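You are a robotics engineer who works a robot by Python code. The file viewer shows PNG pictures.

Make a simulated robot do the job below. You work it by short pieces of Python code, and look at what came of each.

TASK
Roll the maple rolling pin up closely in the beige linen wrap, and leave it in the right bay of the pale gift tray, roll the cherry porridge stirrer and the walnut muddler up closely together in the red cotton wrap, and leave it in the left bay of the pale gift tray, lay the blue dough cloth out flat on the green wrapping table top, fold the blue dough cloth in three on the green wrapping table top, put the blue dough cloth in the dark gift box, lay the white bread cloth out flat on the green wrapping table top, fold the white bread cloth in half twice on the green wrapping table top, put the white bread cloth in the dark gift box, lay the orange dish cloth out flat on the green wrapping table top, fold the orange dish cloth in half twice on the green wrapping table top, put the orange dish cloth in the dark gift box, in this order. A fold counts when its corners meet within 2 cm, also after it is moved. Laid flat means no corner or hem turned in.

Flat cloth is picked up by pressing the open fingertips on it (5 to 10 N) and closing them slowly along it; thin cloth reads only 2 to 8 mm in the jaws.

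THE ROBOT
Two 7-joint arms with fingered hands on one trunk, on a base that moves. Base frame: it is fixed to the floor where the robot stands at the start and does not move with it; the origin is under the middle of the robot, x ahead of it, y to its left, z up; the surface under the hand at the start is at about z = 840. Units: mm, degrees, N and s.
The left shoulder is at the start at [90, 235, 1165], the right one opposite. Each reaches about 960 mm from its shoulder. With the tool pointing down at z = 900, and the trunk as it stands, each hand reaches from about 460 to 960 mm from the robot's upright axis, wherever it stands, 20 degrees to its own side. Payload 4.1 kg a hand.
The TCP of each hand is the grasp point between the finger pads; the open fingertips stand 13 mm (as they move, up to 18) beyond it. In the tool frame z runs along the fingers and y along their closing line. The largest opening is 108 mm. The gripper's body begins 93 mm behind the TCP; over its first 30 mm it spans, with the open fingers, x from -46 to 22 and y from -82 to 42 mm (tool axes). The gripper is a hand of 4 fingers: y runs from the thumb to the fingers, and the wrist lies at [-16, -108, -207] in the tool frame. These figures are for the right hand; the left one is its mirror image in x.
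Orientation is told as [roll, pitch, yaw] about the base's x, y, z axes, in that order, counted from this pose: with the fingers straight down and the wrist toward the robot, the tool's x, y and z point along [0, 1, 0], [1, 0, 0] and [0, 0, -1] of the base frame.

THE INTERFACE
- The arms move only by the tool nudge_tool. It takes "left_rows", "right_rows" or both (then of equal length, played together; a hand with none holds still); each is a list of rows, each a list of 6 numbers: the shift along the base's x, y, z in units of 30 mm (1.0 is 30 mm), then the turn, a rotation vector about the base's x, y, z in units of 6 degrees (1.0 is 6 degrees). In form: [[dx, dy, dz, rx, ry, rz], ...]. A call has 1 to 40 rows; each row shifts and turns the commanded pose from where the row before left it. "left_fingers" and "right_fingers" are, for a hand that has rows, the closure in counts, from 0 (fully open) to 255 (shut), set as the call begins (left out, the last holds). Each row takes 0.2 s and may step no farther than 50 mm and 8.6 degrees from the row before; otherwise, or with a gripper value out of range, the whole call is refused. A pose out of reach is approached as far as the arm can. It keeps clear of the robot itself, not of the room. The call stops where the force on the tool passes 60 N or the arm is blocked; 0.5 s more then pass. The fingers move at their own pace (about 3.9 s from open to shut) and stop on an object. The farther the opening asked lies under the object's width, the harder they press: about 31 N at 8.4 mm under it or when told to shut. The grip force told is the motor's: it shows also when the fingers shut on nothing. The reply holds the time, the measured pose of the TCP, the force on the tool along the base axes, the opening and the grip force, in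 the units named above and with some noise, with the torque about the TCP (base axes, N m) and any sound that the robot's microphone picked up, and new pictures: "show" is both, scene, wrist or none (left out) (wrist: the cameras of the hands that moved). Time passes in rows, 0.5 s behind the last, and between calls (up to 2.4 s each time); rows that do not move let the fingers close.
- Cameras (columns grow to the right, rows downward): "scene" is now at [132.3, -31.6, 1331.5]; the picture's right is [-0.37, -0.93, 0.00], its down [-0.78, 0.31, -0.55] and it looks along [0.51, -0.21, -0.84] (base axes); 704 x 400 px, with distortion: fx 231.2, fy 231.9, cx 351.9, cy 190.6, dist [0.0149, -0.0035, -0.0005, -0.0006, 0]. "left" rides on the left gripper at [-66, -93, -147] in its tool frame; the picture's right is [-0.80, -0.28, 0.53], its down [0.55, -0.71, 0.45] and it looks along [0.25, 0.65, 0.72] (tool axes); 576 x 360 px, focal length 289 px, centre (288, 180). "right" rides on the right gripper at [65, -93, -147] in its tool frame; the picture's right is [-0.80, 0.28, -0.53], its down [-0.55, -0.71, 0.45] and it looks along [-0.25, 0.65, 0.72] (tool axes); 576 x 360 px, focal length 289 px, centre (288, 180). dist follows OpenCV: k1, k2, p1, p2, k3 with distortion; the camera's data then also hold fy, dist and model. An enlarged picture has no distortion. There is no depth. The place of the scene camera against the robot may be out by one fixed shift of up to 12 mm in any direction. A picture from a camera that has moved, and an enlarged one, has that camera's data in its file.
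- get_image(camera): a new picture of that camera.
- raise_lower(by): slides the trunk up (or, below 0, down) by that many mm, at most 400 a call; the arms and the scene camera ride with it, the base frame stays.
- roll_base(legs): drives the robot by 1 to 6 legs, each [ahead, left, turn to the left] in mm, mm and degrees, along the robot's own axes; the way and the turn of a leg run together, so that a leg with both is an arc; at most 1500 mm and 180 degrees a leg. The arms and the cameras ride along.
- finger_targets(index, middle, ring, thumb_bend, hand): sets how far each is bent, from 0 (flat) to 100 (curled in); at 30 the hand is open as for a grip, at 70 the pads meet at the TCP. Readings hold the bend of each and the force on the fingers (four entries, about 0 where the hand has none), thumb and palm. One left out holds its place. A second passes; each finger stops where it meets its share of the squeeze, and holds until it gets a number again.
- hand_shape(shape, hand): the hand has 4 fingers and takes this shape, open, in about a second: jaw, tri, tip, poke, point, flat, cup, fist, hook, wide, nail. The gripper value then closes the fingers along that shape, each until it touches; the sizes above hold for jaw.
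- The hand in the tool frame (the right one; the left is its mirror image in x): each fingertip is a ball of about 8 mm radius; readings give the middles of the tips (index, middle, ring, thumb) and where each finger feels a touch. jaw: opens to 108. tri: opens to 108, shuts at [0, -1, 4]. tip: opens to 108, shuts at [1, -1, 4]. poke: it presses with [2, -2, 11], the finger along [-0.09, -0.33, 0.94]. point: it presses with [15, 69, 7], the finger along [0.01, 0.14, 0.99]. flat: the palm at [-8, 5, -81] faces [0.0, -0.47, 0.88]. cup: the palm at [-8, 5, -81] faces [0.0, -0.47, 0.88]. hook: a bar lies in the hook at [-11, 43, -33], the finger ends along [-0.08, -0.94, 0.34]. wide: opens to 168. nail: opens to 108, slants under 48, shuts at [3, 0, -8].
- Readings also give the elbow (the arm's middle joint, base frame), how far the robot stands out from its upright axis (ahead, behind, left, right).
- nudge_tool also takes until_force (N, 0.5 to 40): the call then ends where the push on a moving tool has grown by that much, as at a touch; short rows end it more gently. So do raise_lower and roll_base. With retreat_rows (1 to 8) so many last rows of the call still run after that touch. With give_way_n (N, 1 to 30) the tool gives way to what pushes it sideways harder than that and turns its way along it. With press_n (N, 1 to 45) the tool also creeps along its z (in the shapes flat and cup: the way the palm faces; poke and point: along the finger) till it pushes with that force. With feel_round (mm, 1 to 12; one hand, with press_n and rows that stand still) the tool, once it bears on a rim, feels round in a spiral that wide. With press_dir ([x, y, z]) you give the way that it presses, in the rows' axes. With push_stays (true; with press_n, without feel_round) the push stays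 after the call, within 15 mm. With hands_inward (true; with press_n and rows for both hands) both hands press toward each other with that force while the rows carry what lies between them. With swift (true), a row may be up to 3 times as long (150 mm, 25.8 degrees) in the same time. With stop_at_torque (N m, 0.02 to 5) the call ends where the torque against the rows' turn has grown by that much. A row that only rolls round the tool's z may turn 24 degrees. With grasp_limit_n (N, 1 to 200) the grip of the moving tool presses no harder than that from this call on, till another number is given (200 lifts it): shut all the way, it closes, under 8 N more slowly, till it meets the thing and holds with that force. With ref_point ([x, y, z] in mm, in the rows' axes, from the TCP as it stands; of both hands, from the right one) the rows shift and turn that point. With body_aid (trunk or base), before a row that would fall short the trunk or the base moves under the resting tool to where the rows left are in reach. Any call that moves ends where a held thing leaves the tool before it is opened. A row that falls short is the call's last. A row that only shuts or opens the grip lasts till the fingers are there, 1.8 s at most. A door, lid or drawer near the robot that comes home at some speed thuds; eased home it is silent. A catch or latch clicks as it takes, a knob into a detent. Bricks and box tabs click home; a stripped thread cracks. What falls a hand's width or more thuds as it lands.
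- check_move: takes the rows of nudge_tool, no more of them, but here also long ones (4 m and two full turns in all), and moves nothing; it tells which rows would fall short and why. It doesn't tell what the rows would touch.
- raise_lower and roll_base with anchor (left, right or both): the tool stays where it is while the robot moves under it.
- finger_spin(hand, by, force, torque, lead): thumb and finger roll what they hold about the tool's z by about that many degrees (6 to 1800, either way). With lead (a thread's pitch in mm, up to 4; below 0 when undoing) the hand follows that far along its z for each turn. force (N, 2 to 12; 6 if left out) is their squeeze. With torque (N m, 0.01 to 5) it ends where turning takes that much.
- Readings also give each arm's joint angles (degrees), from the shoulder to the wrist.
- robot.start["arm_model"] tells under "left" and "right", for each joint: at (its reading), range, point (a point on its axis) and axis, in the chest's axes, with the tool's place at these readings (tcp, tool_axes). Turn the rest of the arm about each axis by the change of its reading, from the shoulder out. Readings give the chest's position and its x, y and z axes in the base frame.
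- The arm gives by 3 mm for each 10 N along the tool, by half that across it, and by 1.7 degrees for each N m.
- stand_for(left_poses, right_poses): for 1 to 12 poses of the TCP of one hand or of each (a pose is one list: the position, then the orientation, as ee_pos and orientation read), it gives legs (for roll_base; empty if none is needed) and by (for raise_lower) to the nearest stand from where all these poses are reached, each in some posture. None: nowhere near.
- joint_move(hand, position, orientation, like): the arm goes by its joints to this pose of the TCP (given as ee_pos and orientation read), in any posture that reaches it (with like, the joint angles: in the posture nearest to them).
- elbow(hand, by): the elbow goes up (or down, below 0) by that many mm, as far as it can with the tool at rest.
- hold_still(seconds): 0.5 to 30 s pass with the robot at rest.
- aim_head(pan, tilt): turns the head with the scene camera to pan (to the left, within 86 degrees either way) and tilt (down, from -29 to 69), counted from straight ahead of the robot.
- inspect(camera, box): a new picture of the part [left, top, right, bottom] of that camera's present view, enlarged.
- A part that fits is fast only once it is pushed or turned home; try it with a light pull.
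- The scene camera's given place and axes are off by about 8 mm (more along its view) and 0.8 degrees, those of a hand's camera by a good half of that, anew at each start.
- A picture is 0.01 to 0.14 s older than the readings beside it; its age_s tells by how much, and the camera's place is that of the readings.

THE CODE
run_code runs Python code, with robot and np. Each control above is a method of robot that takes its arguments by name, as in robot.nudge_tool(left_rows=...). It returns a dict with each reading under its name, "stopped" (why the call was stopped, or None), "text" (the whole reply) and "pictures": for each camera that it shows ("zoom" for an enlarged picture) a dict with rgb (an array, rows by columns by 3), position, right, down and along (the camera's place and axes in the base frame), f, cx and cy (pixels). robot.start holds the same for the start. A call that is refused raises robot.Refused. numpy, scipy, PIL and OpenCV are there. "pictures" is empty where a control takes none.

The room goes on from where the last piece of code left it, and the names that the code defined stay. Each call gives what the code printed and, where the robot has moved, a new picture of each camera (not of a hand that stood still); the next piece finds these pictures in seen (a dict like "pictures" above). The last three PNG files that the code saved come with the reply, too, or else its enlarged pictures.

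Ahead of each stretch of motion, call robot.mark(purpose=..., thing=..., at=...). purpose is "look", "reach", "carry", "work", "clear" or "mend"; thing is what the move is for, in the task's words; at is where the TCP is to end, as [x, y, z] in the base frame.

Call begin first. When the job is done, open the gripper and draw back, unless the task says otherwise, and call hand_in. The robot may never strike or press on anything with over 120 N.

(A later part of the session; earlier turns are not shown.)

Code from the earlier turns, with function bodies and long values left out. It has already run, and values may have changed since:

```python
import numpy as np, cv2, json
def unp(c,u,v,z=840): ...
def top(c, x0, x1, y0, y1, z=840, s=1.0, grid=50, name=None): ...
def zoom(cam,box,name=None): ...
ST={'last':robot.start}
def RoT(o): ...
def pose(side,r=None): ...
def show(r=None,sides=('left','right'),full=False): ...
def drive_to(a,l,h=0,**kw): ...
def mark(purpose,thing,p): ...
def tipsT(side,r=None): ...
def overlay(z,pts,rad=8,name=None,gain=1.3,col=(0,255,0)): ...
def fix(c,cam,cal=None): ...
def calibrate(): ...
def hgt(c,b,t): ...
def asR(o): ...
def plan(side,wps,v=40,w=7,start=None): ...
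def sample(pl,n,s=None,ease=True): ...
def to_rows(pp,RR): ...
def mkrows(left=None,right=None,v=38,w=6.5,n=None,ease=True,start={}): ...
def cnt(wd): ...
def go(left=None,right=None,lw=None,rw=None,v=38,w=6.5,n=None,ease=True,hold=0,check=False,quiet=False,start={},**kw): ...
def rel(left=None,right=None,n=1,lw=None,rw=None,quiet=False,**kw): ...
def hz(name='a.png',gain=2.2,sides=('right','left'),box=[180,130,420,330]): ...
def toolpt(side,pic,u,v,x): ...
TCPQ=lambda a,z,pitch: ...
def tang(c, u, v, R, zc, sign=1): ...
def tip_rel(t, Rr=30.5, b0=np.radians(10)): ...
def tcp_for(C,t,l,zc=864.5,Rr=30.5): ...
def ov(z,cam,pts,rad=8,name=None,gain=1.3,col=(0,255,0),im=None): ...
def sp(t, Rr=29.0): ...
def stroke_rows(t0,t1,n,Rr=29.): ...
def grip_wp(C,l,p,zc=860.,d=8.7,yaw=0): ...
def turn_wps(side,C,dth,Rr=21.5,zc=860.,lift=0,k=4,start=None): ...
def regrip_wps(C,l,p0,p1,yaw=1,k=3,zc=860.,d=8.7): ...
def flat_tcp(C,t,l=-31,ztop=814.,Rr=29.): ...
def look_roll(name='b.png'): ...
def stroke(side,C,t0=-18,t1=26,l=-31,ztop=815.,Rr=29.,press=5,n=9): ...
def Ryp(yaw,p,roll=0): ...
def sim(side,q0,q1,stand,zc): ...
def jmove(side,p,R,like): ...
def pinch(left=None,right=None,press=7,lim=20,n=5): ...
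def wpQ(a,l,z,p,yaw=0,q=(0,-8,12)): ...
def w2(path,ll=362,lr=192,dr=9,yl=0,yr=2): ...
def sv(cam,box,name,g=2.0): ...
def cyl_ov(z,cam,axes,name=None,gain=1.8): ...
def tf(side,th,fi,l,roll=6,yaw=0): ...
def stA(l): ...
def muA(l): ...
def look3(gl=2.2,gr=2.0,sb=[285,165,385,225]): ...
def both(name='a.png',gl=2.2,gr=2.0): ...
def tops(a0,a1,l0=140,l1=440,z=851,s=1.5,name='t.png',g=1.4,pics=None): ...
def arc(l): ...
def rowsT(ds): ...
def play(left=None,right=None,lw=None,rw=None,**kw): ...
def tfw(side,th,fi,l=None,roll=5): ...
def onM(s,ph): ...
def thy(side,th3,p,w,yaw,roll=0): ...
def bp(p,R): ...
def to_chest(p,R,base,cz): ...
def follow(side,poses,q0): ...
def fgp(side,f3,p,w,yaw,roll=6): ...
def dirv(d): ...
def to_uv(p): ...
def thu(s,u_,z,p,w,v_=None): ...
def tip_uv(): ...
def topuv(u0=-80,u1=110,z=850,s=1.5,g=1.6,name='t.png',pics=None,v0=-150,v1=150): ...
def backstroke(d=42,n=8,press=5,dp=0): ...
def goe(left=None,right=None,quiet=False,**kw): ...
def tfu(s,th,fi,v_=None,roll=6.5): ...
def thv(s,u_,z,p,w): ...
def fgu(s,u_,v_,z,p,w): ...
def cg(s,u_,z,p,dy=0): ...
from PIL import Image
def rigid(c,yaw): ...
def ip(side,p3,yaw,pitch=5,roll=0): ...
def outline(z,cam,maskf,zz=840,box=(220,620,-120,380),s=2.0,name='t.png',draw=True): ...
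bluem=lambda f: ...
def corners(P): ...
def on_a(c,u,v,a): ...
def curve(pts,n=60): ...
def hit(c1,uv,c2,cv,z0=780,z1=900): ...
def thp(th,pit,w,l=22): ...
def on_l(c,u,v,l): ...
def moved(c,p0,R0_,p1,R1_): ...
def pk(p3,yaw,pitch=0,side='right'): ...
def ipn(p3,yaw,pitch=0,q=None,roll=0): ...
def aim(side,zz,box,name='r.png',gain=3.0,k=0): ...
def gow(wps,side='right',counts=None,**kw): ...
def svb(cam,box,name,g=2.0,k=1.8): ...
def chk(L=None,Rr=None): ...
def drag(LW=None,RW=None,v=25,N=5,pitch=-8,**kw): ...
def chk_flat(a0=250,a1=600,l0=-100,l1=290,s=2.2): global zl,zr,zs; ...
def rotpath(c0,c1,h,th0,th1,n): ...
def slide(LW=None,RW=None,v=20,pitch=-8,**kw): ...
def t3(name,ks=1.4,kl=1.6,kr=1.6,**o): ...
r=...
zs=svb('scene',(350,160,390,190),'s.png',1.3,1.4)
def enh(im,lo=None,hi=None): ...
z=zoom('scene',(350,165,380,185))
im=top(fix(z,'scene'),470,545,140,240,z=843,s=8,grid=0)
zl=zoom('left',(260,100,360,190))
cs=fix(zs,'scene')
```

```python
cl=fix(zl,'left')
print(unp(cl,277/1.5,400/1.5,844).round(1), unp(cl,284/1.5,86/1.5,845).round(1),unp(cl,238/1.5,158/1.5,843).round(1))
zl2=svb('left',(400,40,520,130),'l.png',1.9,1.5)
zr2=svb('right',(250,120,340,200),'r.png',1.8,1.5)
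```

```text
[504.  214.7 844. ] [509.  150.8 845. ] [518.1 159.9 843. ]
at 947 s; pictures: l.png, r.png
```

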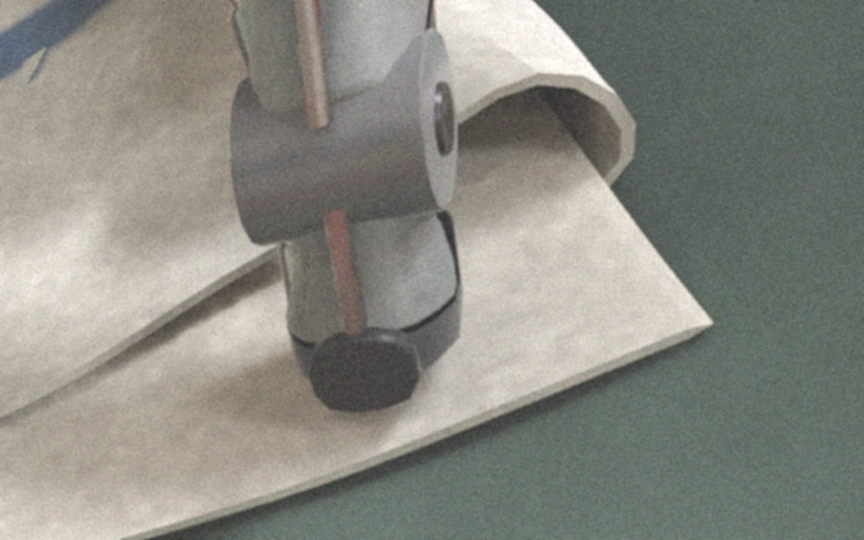

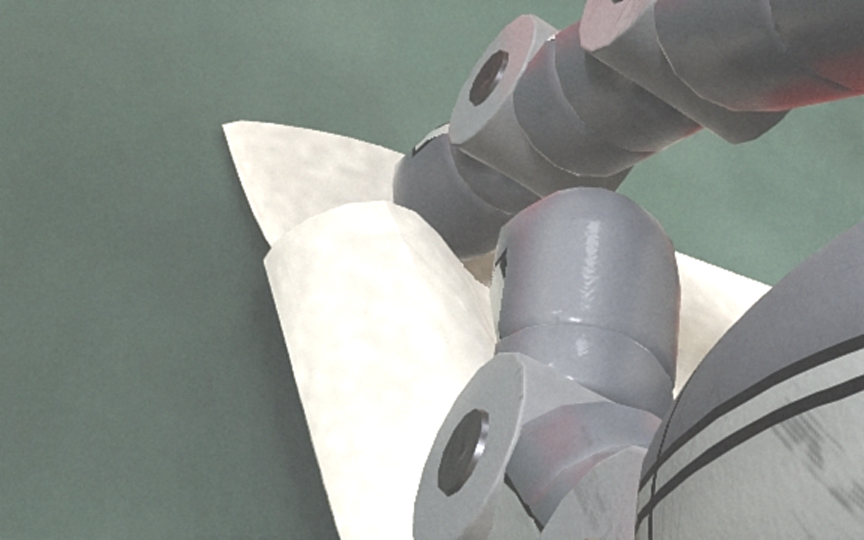

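```python
mark('work','white bread cloth',ip('right',(500,195,852),45,-8)[0])
r=goe(right=[ip('right',(385,211,882),62,-8),ip('right',(350,180,890),50,-8),ip('right',(345,184,870),45,-8),ip('right',(345,184,868),45,-8)],
      left=[ip('left',(502,205,880),-70,-8),ip('left',(450,235,890),-80,-8),ip('left',(392,217,875),-88,-8),ip('left',(390,214,849),-88,-8)],v=[14,20,16,9],hold=2)
print(tipsT('left')[0].round(1),tipsT('right')[0].round(1))
zr=aim('right',848,(220,80,380,220),'r.png',1.7)
```

```text
left pos [402.1 282.3 839. ] ori [ -0.1  -8.4 -87.9] F [-0.6 -0.3  3.1] w 0.0 gf 0.1 ff [0.0, 0.1, 0.0, 0.0, 0.0, 0.0]
right pos [307.6 125.  856.3] ori [-0.3 -7.6 45.1] F [-0.1 -1.3  0.5] w 0.0 gf 0.0 ff [0.0, 0.1, 0.0, 0.1, 0.0, 0.0]
  | left joints allow a turn about the tool's z of: [290.0, -180.0]
  | right joints allow a turn about the tool's z of: [80.0, -60.0]
  | stops so far: 1
[389.5 214.8 849.6] [344.8 182.9 865.4]
at 950 s; pictures: scene, right, left, r.png
```

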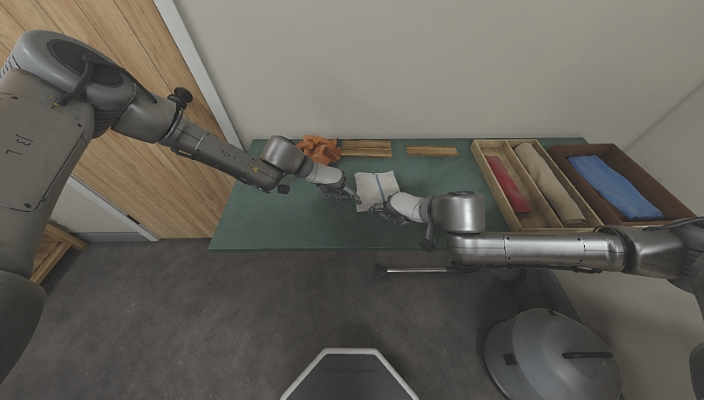

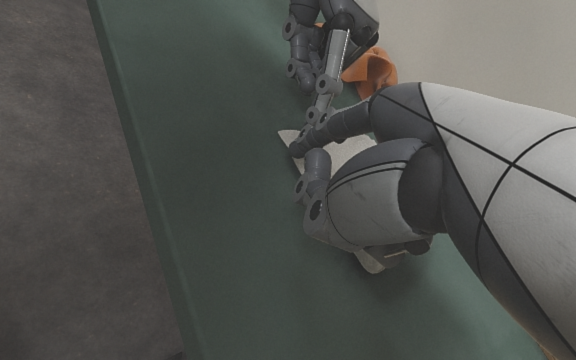

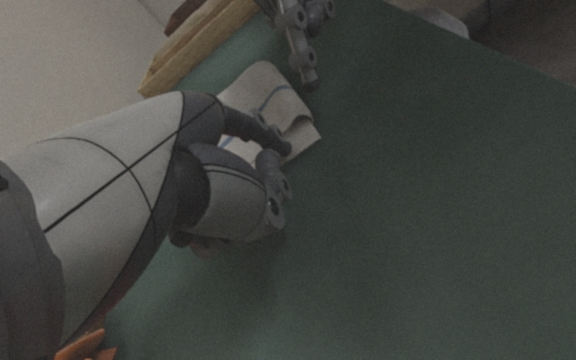

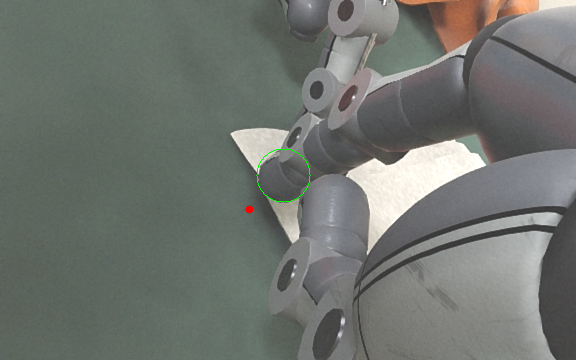

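```python
r=rel(left=(0,0,-1.2),n=1,quiet=True)
r=go(right=[ip('right',(351,185,861),45,-8),ip('right',(358,186,855.5),45,-8),ip('right',(368,187,853),45,-8),ip('right',(410,188,852.7),45,-8),ip('right',(496,196,852.5),45,-8)],v=[5,5,6,9,11],ease=False,hold=1); print(tipsT('right')[0].round(1))
zs=svb('scene',(350,160,410,215),'s.png',1.3,1.4)
```

```text
right pos [458.7 138.3 842.9] ori [ 0.2 -8.  45.1] F [-0.6 -1.4  1.1] w 0.0 gf 0.2 ff [0.1, 0.1, 0.0, 0.0, 0.0, 0.0]
  | right joints allow a turn about the tool's z of: [150.0, -360.0]
  | stops so far: 1
[495.8 196.1 852.6]
at 955 s; pictures: scene, right, s.png
```

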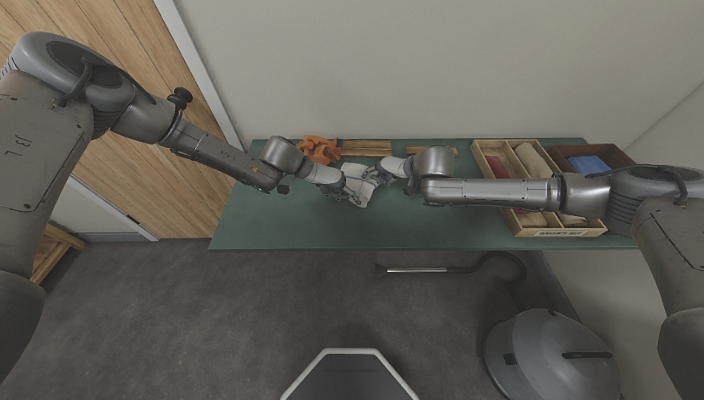

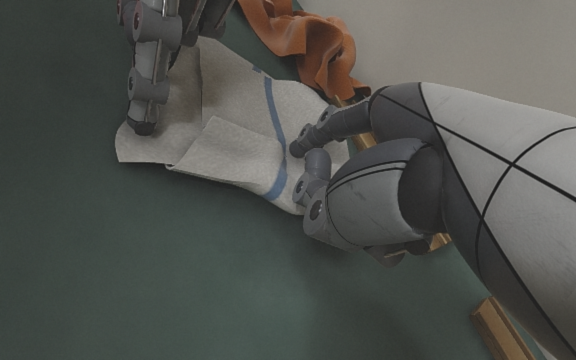

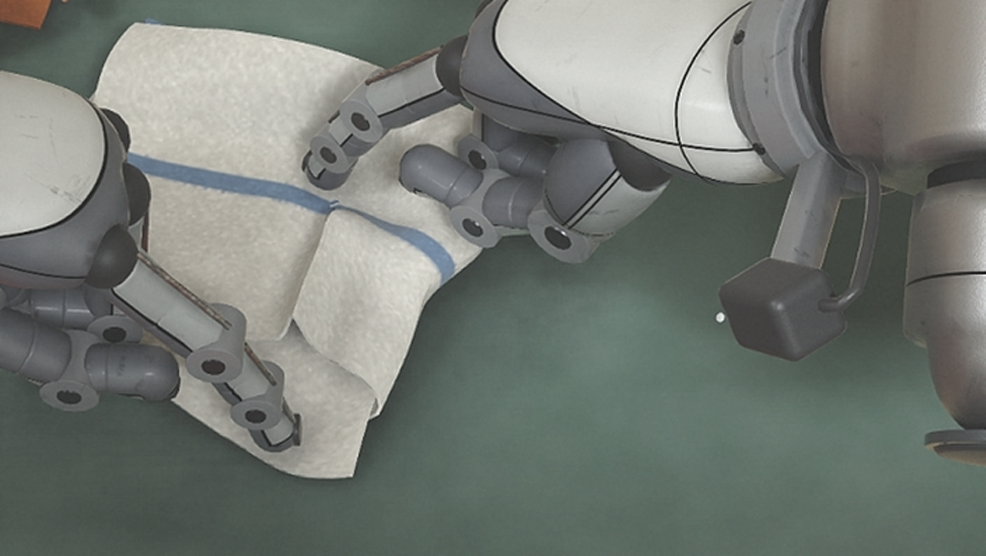

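```python
pl,Rl=pose('left'); pr,Rr=pose('right')
mark('clear','white bread cloth',ip('right',(470,90,925),45,-8)[0])
r=goe(left=[(pl+[0,0,35],Rl),ip('left',(350,380,935),-60,-8)],right=[(pr+[0,0,35],Rr),ip('right',(470,90,925),45,-8)],v=[14,30])
zs=svb('scene',(315,150,405,215),'s.png',1.3,1.4)
im=top(fix(zs,'scene'),340,600,100,380,z=843,s=3.2,grid=10); Image.fromarray(im).save('t.png')
```

```text
left pos [329.6 446.  923.5] ori [  0.2  -7.5 -60.1] F [-1.2 -0.5  2.3] w 0.0 gf 0.1 ff [0.1, 0.0, 0.0, 0.0, 0.0, 0.0]
right pos [432.4  31.5 914.6] ori [-0.3 -7.8 44.6] F [ 0.1 -1.1  0.9] w 0.0 gf 0.1 ff [0.1, 0.0, 0.0, 0.1, 0.0, 0.0]
  | left joints allow a turn about the tool's z of: [300.0, -140.0]
  | right joints allow a turn about the tool's z of: [140.0, -10.0]
  | stops so far: 1
at 958 s; pictures: scene, right, left, s.png, t.png
```

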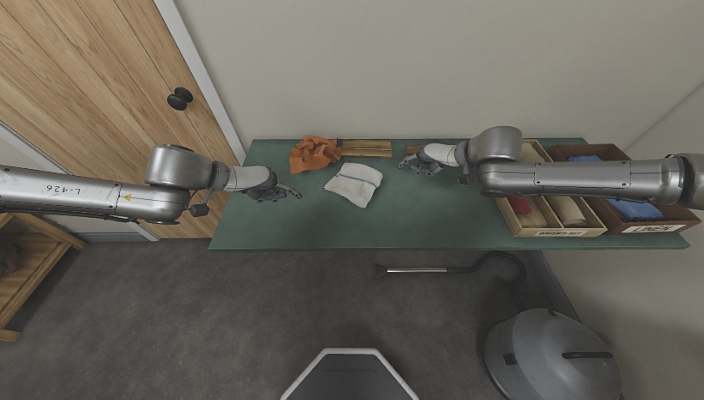

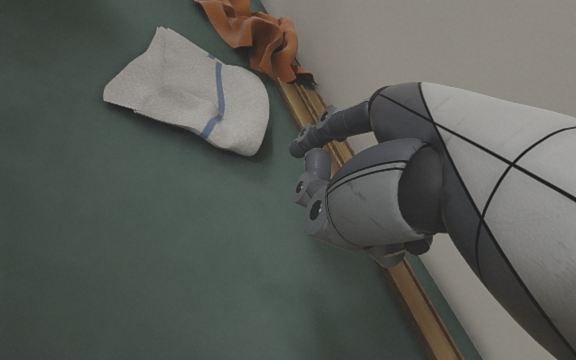

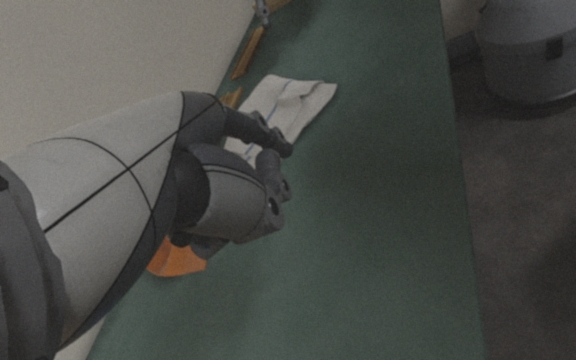

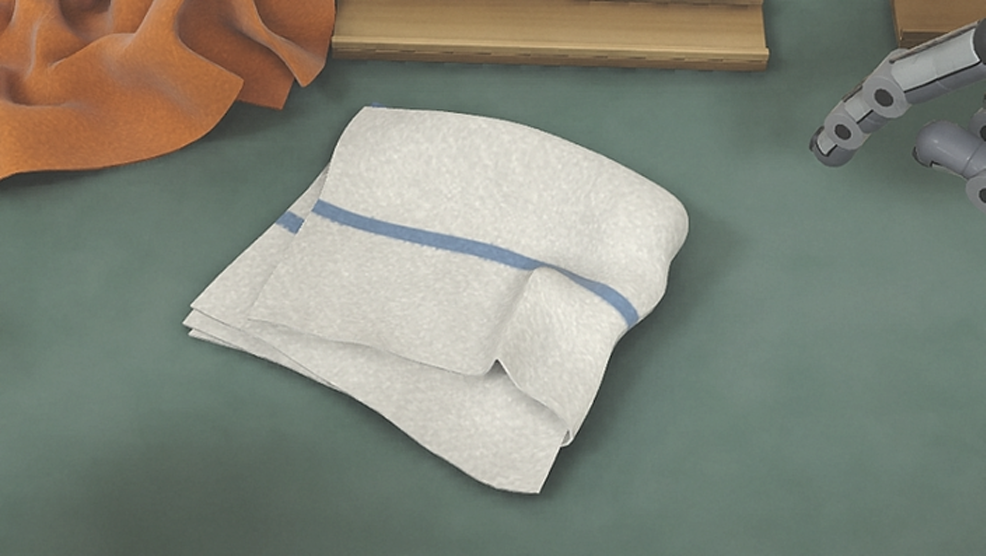

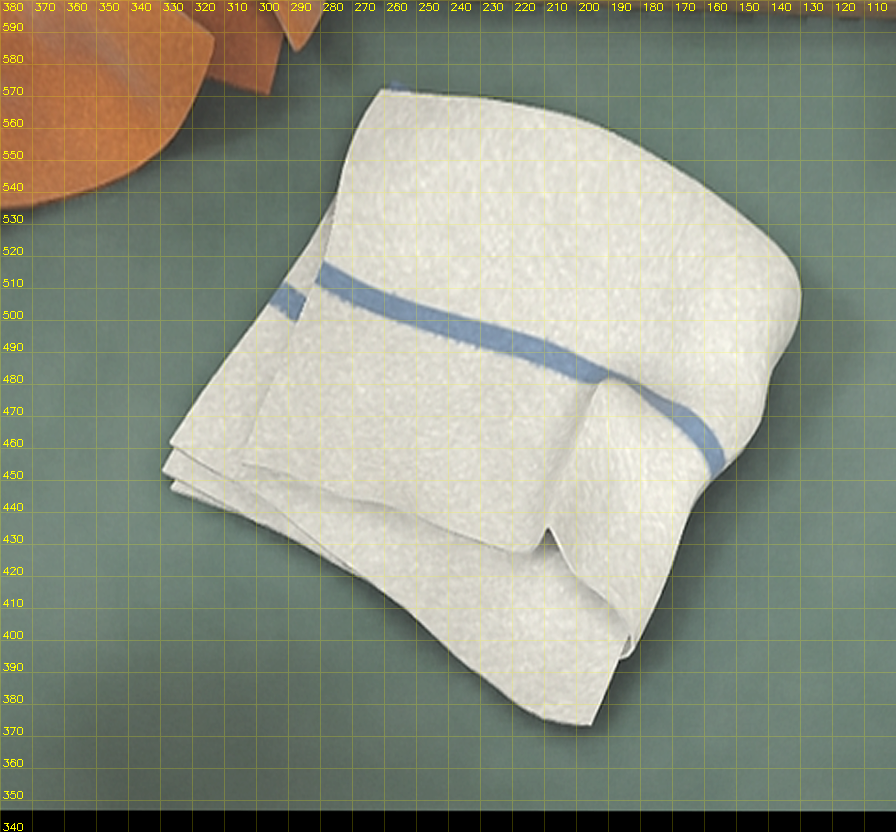

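```python
zr=svb('right',(90,20,270,170),'r.png',1.7,1.6)
zl=svb('left',(225,60,350,170),'l.png',1.9,1.6)
```

```text
at 958 s; pictures: r.png, l.png
```

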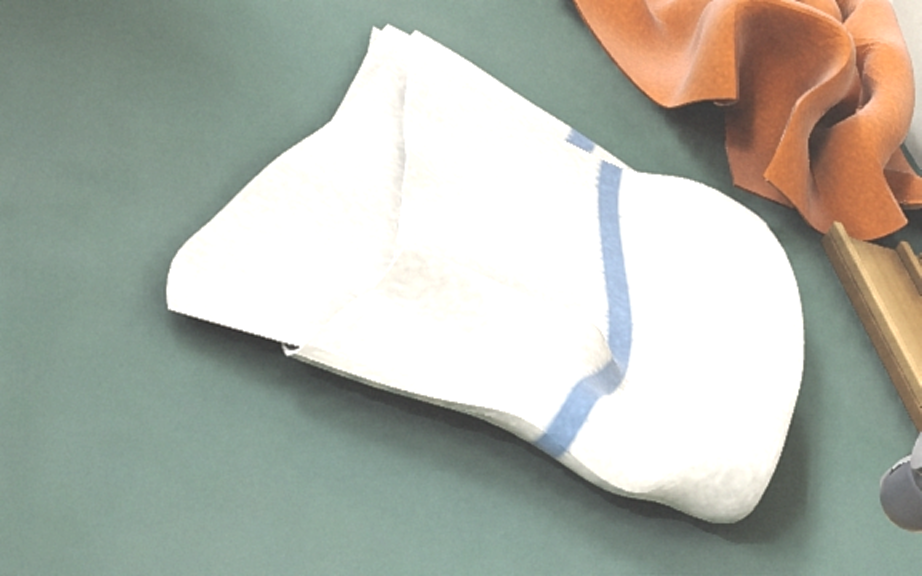

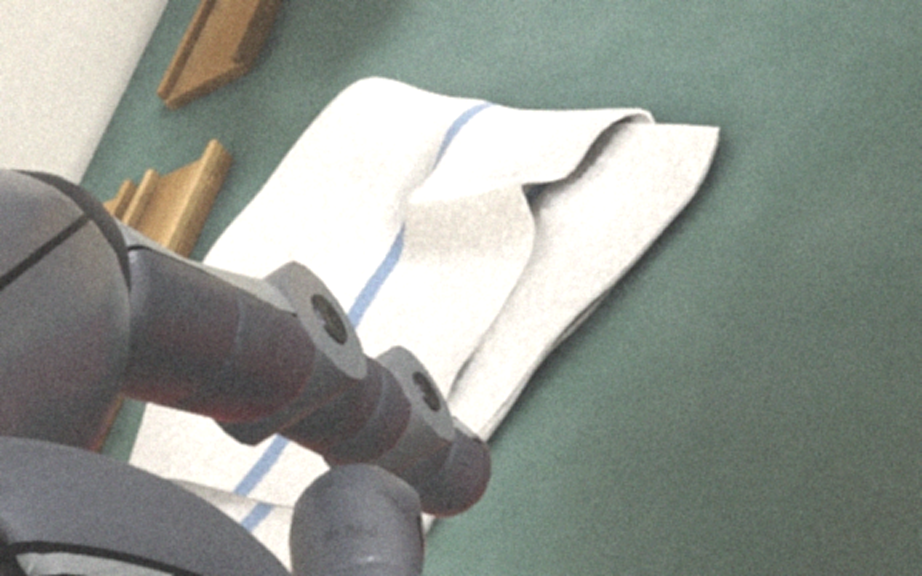

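```python
cs=fix(zs,'scene');cl=fix(zl,'left');cr=fix(zr,'right')
t3('ruck hem apex',s=(498,359),l=(523,186))
t3('ruck inner',s=(541,267),l=(412,196))
t3('outer crease hem',s=(570,440),l=(653,120))
t3('inner crease hem',s=(538,493),l=(719,127),r=(168,310))
t3('crease stripe',s=(633,320),l=(490,105))
for n,s,r_ in (('c1',(188,335),(372,28)),('c2',(182,323),(388,26)),('c3',(190,305),(416,30))): t3(n,s=s,r=r_)
print(unp(cs,247/1.4,318/1.4,844).round(1))
```

```text
ruck hem apex [423.8 208.9 857.6] [[-0.1, -0.9], [1.1, 0.1]]
ruck inner [469.  190.9 856.6] [[0.1, 0.5], [-0.6, -0.0]]
outer crease hem [396.1 182.8 844.6] [[-0.1, -0.8], [1.0, 0.1]]
inner crease hem [374.4 195.7 843.7] [[-0.8, -3.0], [1.7, -0.1], [-2.4, 1.5]]
crease stripe [449.6 156.8 852.1] [[-0.7, -4.4], [5.0, 0.4]]
c1 [452.6 327.5 838.3] [[-0.2, -3.0], [-3.2, 1.2]]
c2 [458.1 330.1 838.9] [[-0.1, -2.8], [-3.0, 1.1]]
c3 [464.8 327.2 842. ] [[-0.1, -3.1], [-3.2, 1.2]]
[454.4 304.3 844. ]
at 958 s; pictures: none, as the robot has not moved
```

```python
mark('mend','white bread cloth',ip('left',(462,296,854),-105,-8)[0])
r=goe(right=[ip('right',(425,170,890),62,-8),ip('right',(420,182,868),65,-8),ip('right',(420,183,851.3),65,-8)],
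      left=[ip('left',(425,240,900),-95,-8),ip('left',(435,210,882),-105,-8),ip('left',(436,207,872),-105,-8)],v=[26,14,8],quiet=True)
r=go(left=[ip('left',(436,207,853.5),-105,-8)],v=5,hold=1,quiet=True); show(r)
print(tipsT('left')[0].round(1),tipsT('right')[0].round(1))
zs=svb('scene',(315,150,405,215),'s.png',1.3,1.4)
```

```text
left pos [467.6 268.3 843.8] ori [  -0.2   -8.  -105.2] F [-0.4 -0.7  2.1] w 0.0 gf 0.1 ff [0.0, 0.1, 0.0, 0.0, 0.0, 0.0]
right pos [405.1 115.3 841.8] ori [ 0.1 -8.6 65.2] F [ 1.1 -0.3  1. ] w 103.7 gf 0.1 ff [0.0, 0.1, 0.0, 0.0, 0.0, 0.0]
  | left joints allow a turn about the tool's z of: [40.0, -220.0]
  | stops so far: 1
[435.7 207.6 853.2] [419.9 182.3 851.6]
at 963 s; pictures: scene, right, left, s.png
```

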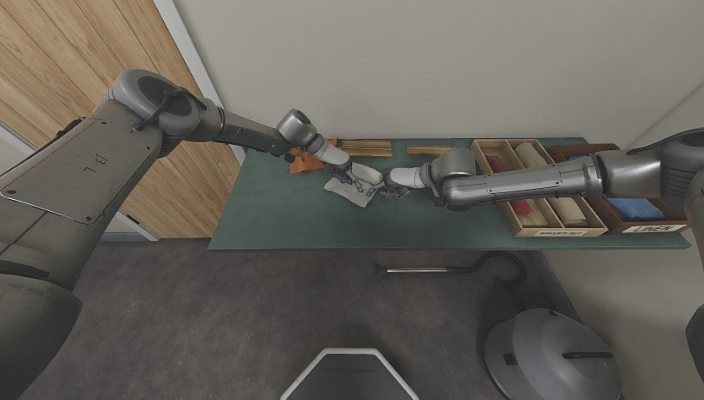

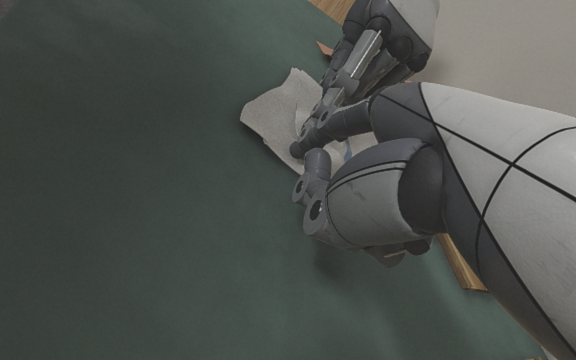

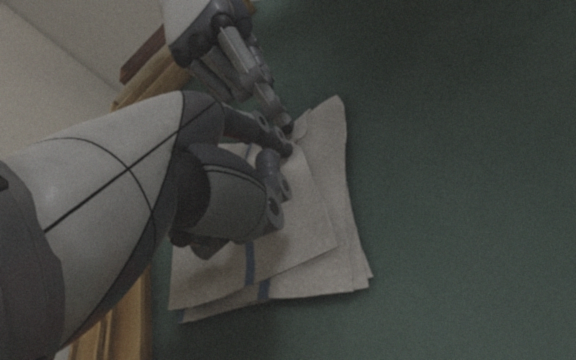

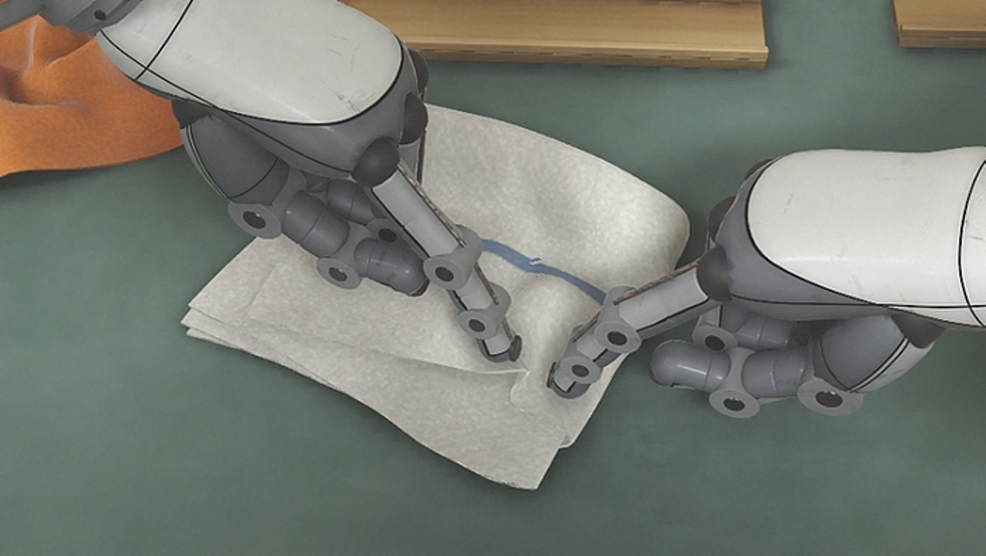

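```python
r=play(left=[(0,0,-0.8)]+[(1.3,4,0)]*5+[(0,0,0)],right=[(0,0,-1.2)]+[(0,0,0)]*6); show(r)
print(tipsT('left')[0].round(1),tipsT('right')[0].round(1))
zs=svb('scene',(315,150,405,215),'s.png',1.3,1.4)
```

```text
left pos [474.1 288.8 842.5] ori [-1.000e-01 -8.000e+00 -1.052e+02] F [-0.5  0.2  2.1] w 0.0 gf 0.1 ff [0.0, 0.1, 0.0, 0.0, 0.0, 0.0]
right pos [405.2 114.9 840.8] ori [ 0.  -8.5 65.2] F [ 0.1 -0.3  2.1] w 103.7 gf 0.1 ff [0.0, 0.0, 0.0, 0.0, 0.0, 0.0]
  | left joints allow a turn about the tool's z of: [30.0, -220.0]
  | right joints allow a turn about the tool's z of: [120.0, -300.0]
  | stops so far: 1
[442.7 227.4 851.4] [419.7 182.4 851.8]
at 964 s; pictures: scene, left, s.png
```

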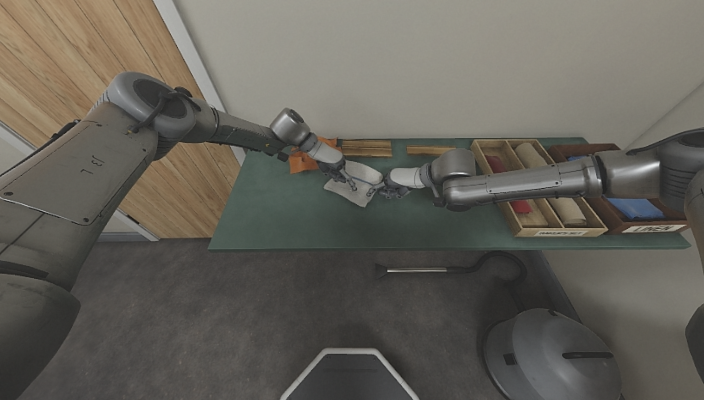

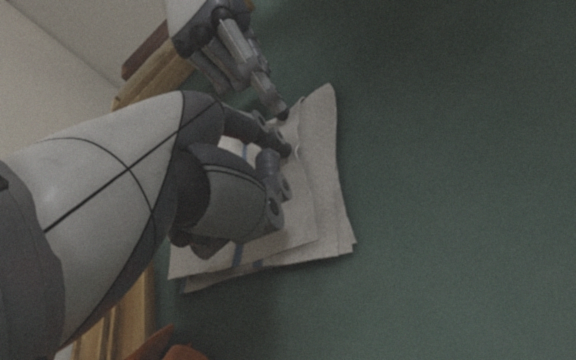

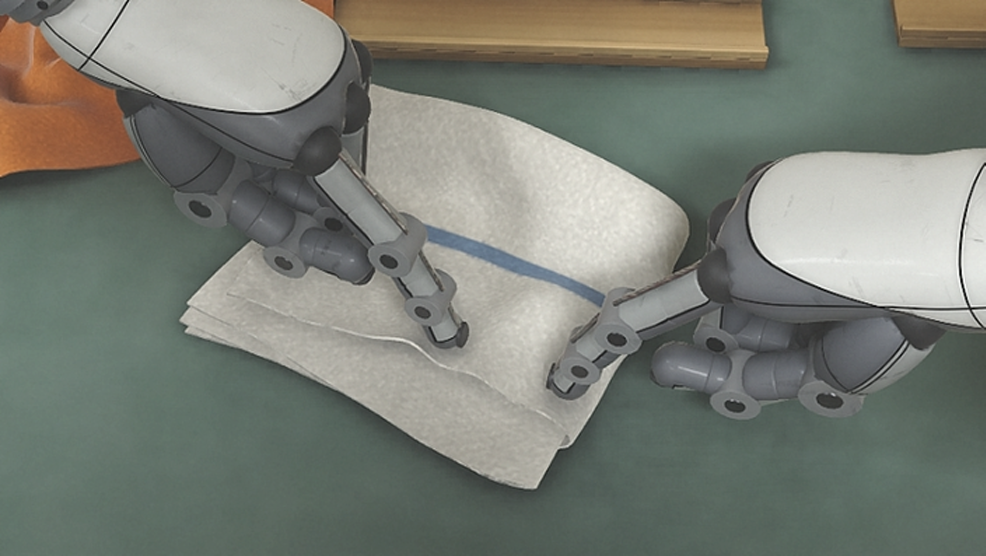

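```python
r=play(left=[(1.2,5,0.7)]+[(1.7,6,0)]*10+[(0,0,0)]); show(r,['left'])
print(tipsT('left')[0].round(1),tipsT('right')[0].round(1))
zs=svb('scene',(315,160,375,205),'s.png',1.3,1.4)
zl=svb('left',(240,100,380,220),'l.png',1.9,1.6)
```

```text
left pos [493.1 353.5 844. ] ori [-1.000e-01 -8.100e+00 -1.052e+02] F [-2.1 -1.1  0.9] w 0.0 gf 0.1 ff [0.0, 0.0, 0.0, 0.1, 0.1, 0.0]
  | left joints allow a turn about the tool's z of: [20.0, -240.0]
  | stops so far: 1
[461.7 292.1 853. ] [419.5 181.5 850.9]
at 967 s; pictures: scene, left, s.png, l.png
```

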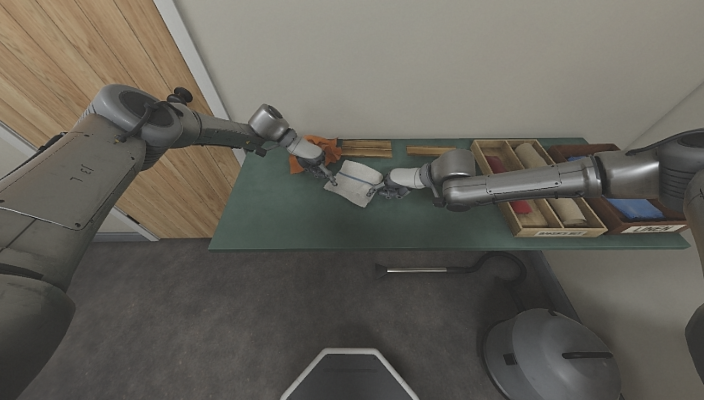

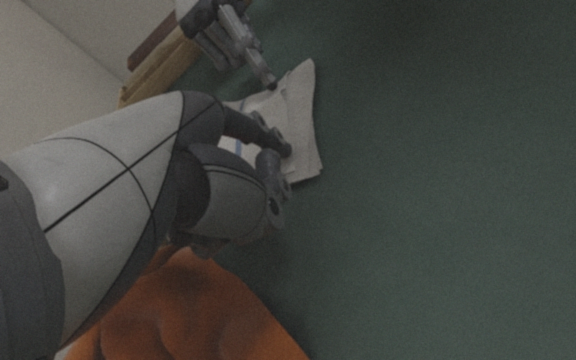

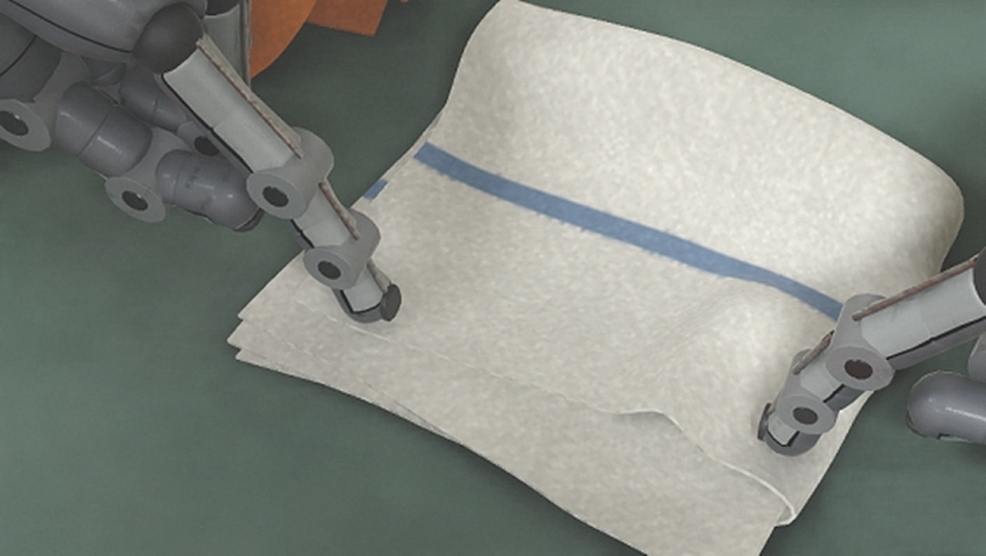

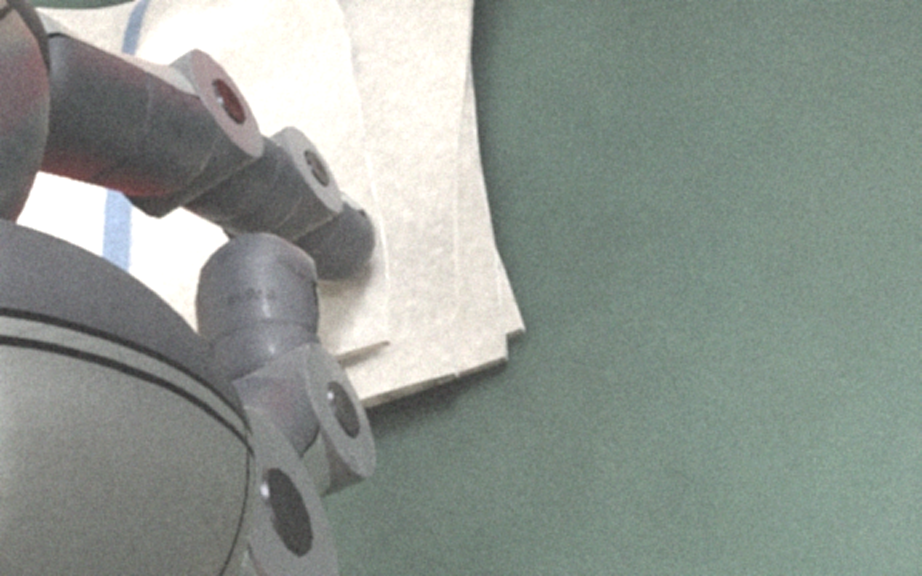

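```python
cl=fix(zl,'left')
C=[unp(cl,u/1.6,v/1.6,zz) for u,v,zz in ((524,330,839.6),(506,360,840.5),(458,375,842),(387,343,844))]
print(np.round(C,1)); print(np.round([[np.linalg.norm(a-b) for a in C] for b in C],1))
zs=svb('scene',(315,150,405,215),'s.png',1.3,1.4)
im=top(fix(zs,'scene'),340,600,100,380,z=843,s=3.2,grid=10); Image.fromarray(im).save('t.png')
```

```text
[[450.1 327.5 839.6]
 [455.2 330.5 840.5]
 [461.7 327.2 842. ]
 [466.2 312.5 844. ]]
[[ 0.   6.  11.9 22.4]
 [ 6.   0.   7.5 21.4]
 [11.9  7.5  0.  15.5]
 [22.4 21.4 15.5  0. ]]
at 967 s; pictures: s.png, t.png
```

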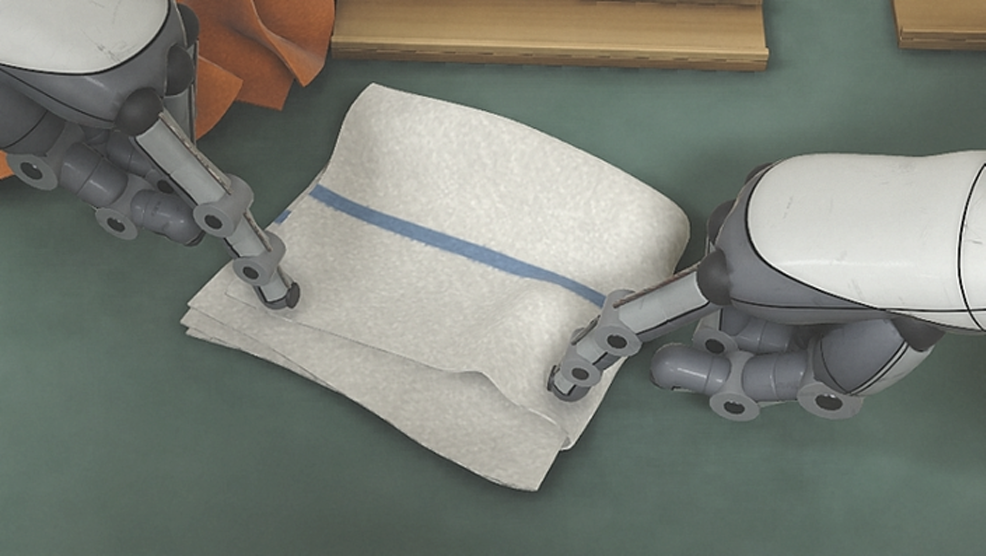

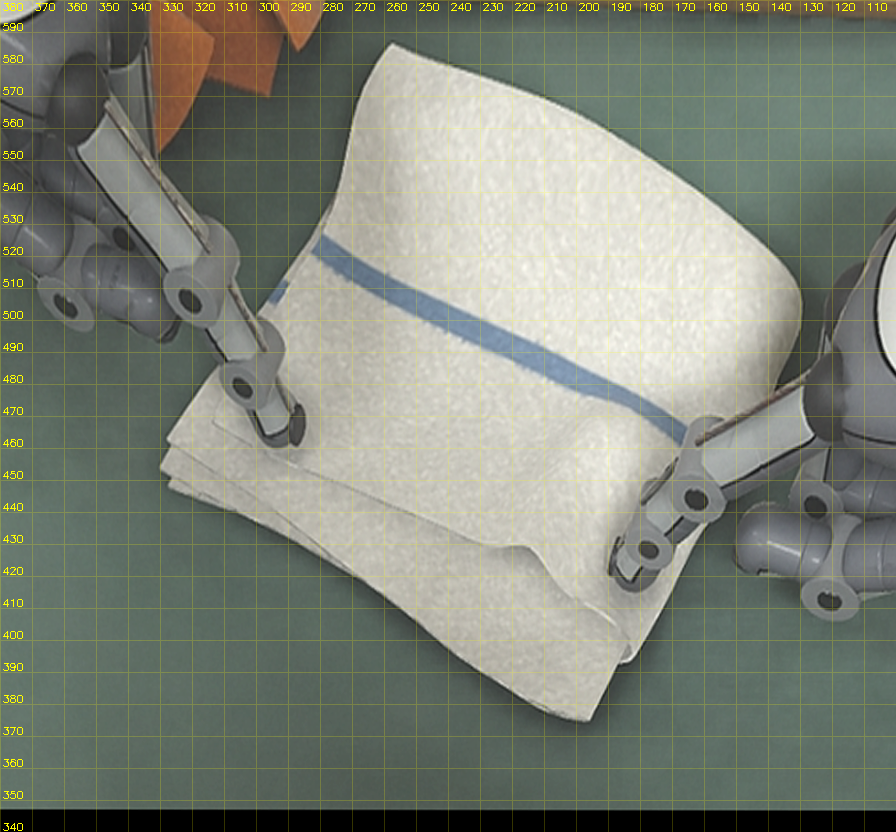

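```python
mark('mend','white bread cloth',ip('right',(493,146,854),75,-8)[0])
r=goe(left=[(pose('left')[0]+[0,0,-1.5],pose('left')[1])],right=[ip('right',(421,178,882),65,-8),ip('right',(490,115,888),75,-8),ip('right',(497,116,874),75,-8)],v=[14,24,10],quiet=True)
zr=svb('right',(200,60,400,220),'r.png',1.5,1.5)
zs=svb('scene',(345,155,405,200),'s.png',1.3,1.4); print(tipsT('left')[0].round(1),tipsT('right')[0].round(1))
```

```text
[461.3 292.1 851.7] [496.6 116.8 873.5]
at 969 s; pictures: scene, right, r.png, s.png
```

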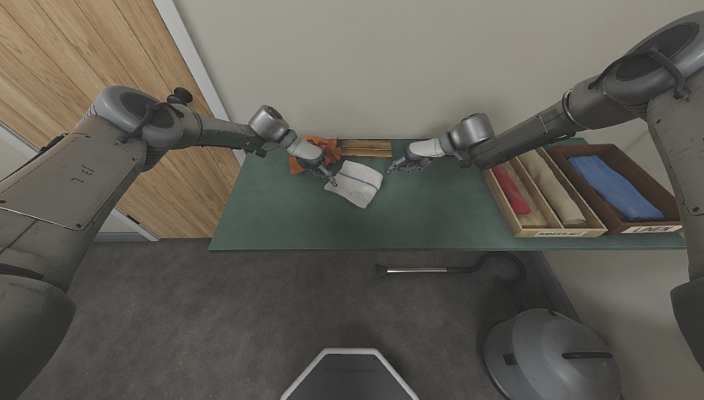

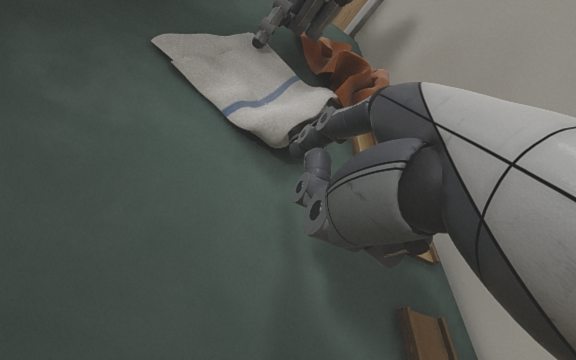

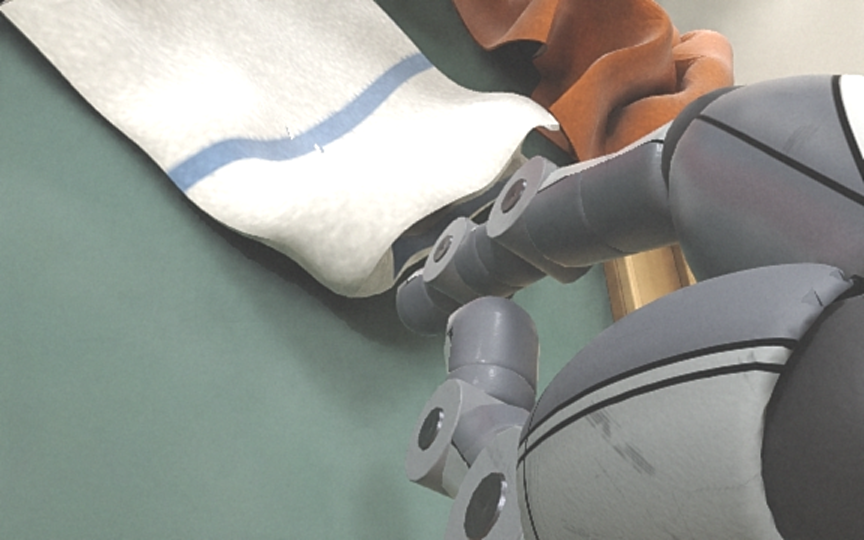

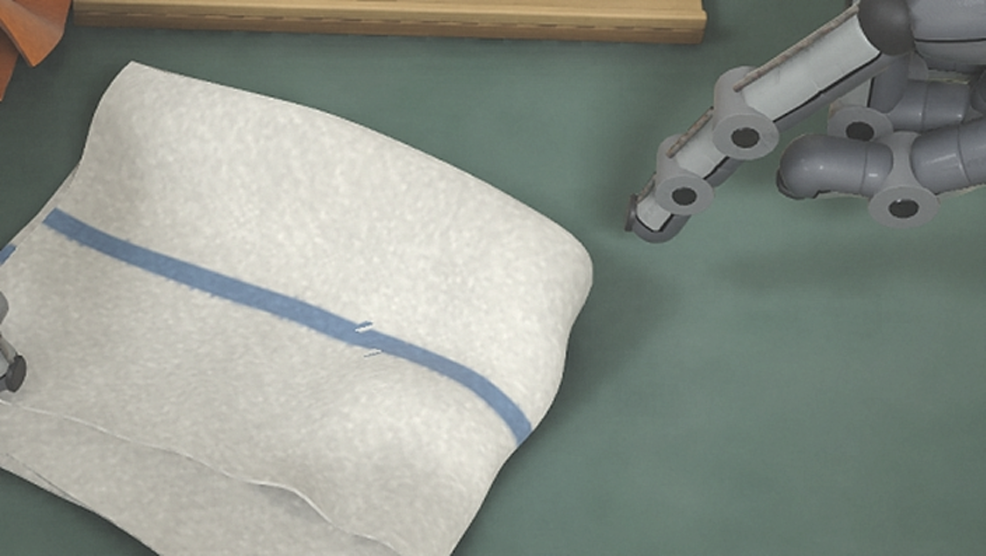

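```python
import inspect as _ins, time
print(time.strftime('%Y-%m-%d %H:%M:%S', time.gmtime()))
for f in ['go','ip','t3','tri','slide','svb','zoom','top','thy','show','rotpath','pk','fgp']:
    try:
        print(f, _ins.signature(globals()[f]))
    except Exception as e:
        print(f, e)
cs=robot.get_image(camera='scene')['pictures']['scene']
cl=robot.get_image(camera='left')['pictures']['left']
cr=robot.get_image(camera='right')['pictures']['right']
t3('now.png')
print(ST.keys())
```

```text
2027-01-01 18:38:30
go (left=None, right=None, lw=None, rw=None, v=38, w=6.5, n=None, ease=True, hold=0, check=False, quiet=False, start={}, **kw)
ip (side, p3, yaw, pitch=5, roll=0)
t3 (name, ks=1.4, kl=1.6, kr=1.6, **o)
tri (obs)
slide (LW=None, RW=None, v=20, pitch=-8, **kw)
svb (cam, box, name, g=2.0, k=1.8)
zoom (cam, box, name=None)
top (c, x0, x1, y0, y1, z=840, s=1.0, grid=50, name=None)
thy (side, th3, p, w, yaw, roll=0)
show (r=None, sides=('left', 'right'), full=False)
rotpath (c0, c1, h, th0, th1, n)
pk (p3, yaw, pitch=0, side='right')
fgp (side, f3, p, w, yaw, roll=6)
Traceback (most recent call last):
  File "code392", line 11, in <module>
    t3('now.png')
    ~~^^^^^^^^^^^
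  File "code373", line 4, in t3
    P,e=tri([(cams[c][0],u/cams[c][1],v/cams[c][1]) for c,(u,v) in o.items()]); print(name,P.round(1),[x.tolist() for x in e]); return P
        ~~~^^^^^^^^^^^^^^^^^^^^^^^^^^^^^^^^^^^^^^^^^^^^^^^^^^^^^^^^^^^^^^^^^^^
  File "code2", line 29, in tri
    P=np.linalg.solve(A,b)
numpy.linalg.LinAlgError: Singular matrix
at 969 s; pictures: none, as the robot has not moved
```

```python
zs=svb('scene',[0,0,704,400],'s.png',1.2,1.6)
zl=svb('left',[0,0,576,360],'l.png',1.6,1.6)
zr=svb('right',[0,0,576,360],'r.png',1.6,1.6)
show(full=True)
```

```text
left pos [493.2 353.8 842.1] ori [-1.000e-01 -8.100e+00 -1.052e+02] F [-0.1 -0.8  3.1] w 0.0 gf 0.0 ff [0.1, 0.0, 0.1, 0.0, 0.0, 0.1]
   q [79.5, 34.0, -125.7, 49.6, 4.2, 60.1, 57.9] elbow [ 264.  581. 1205.] tips [[461.3, 292.1, 851.7], [508.2, 367.0, 900.4], [524.2, 366.7, 908.5], [475.0, 328.4, 876.5]]
right pos [493.8  48.  863.7] ori [ 0.3 -7.9 74.9] F [-0.  -0.4  0.4] w 0.0 gf 0.1 ff [0.0, 0.1, 0.1, 0.1, 0.1, 0.0]
   q [91.9, 45.8, -142.7, 80.8, 42.5, 33.5, 44.4] elbow [ 240. -156. 1303.] tips [[496.6, 116.8, 873.5], [500.4, 29.6, 923.7], [514.6, 21.2, 930.1], [491.5, 79.3, 897.9]]
  | left joints allow a turn about the tool's z of: [20.0, -240.0]
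  | right joints allow a turn about the tool's z of: [200.0, -70.0]
  | stops so far: 1
at 969 s; pictures: s.png, l.png, r.png
```

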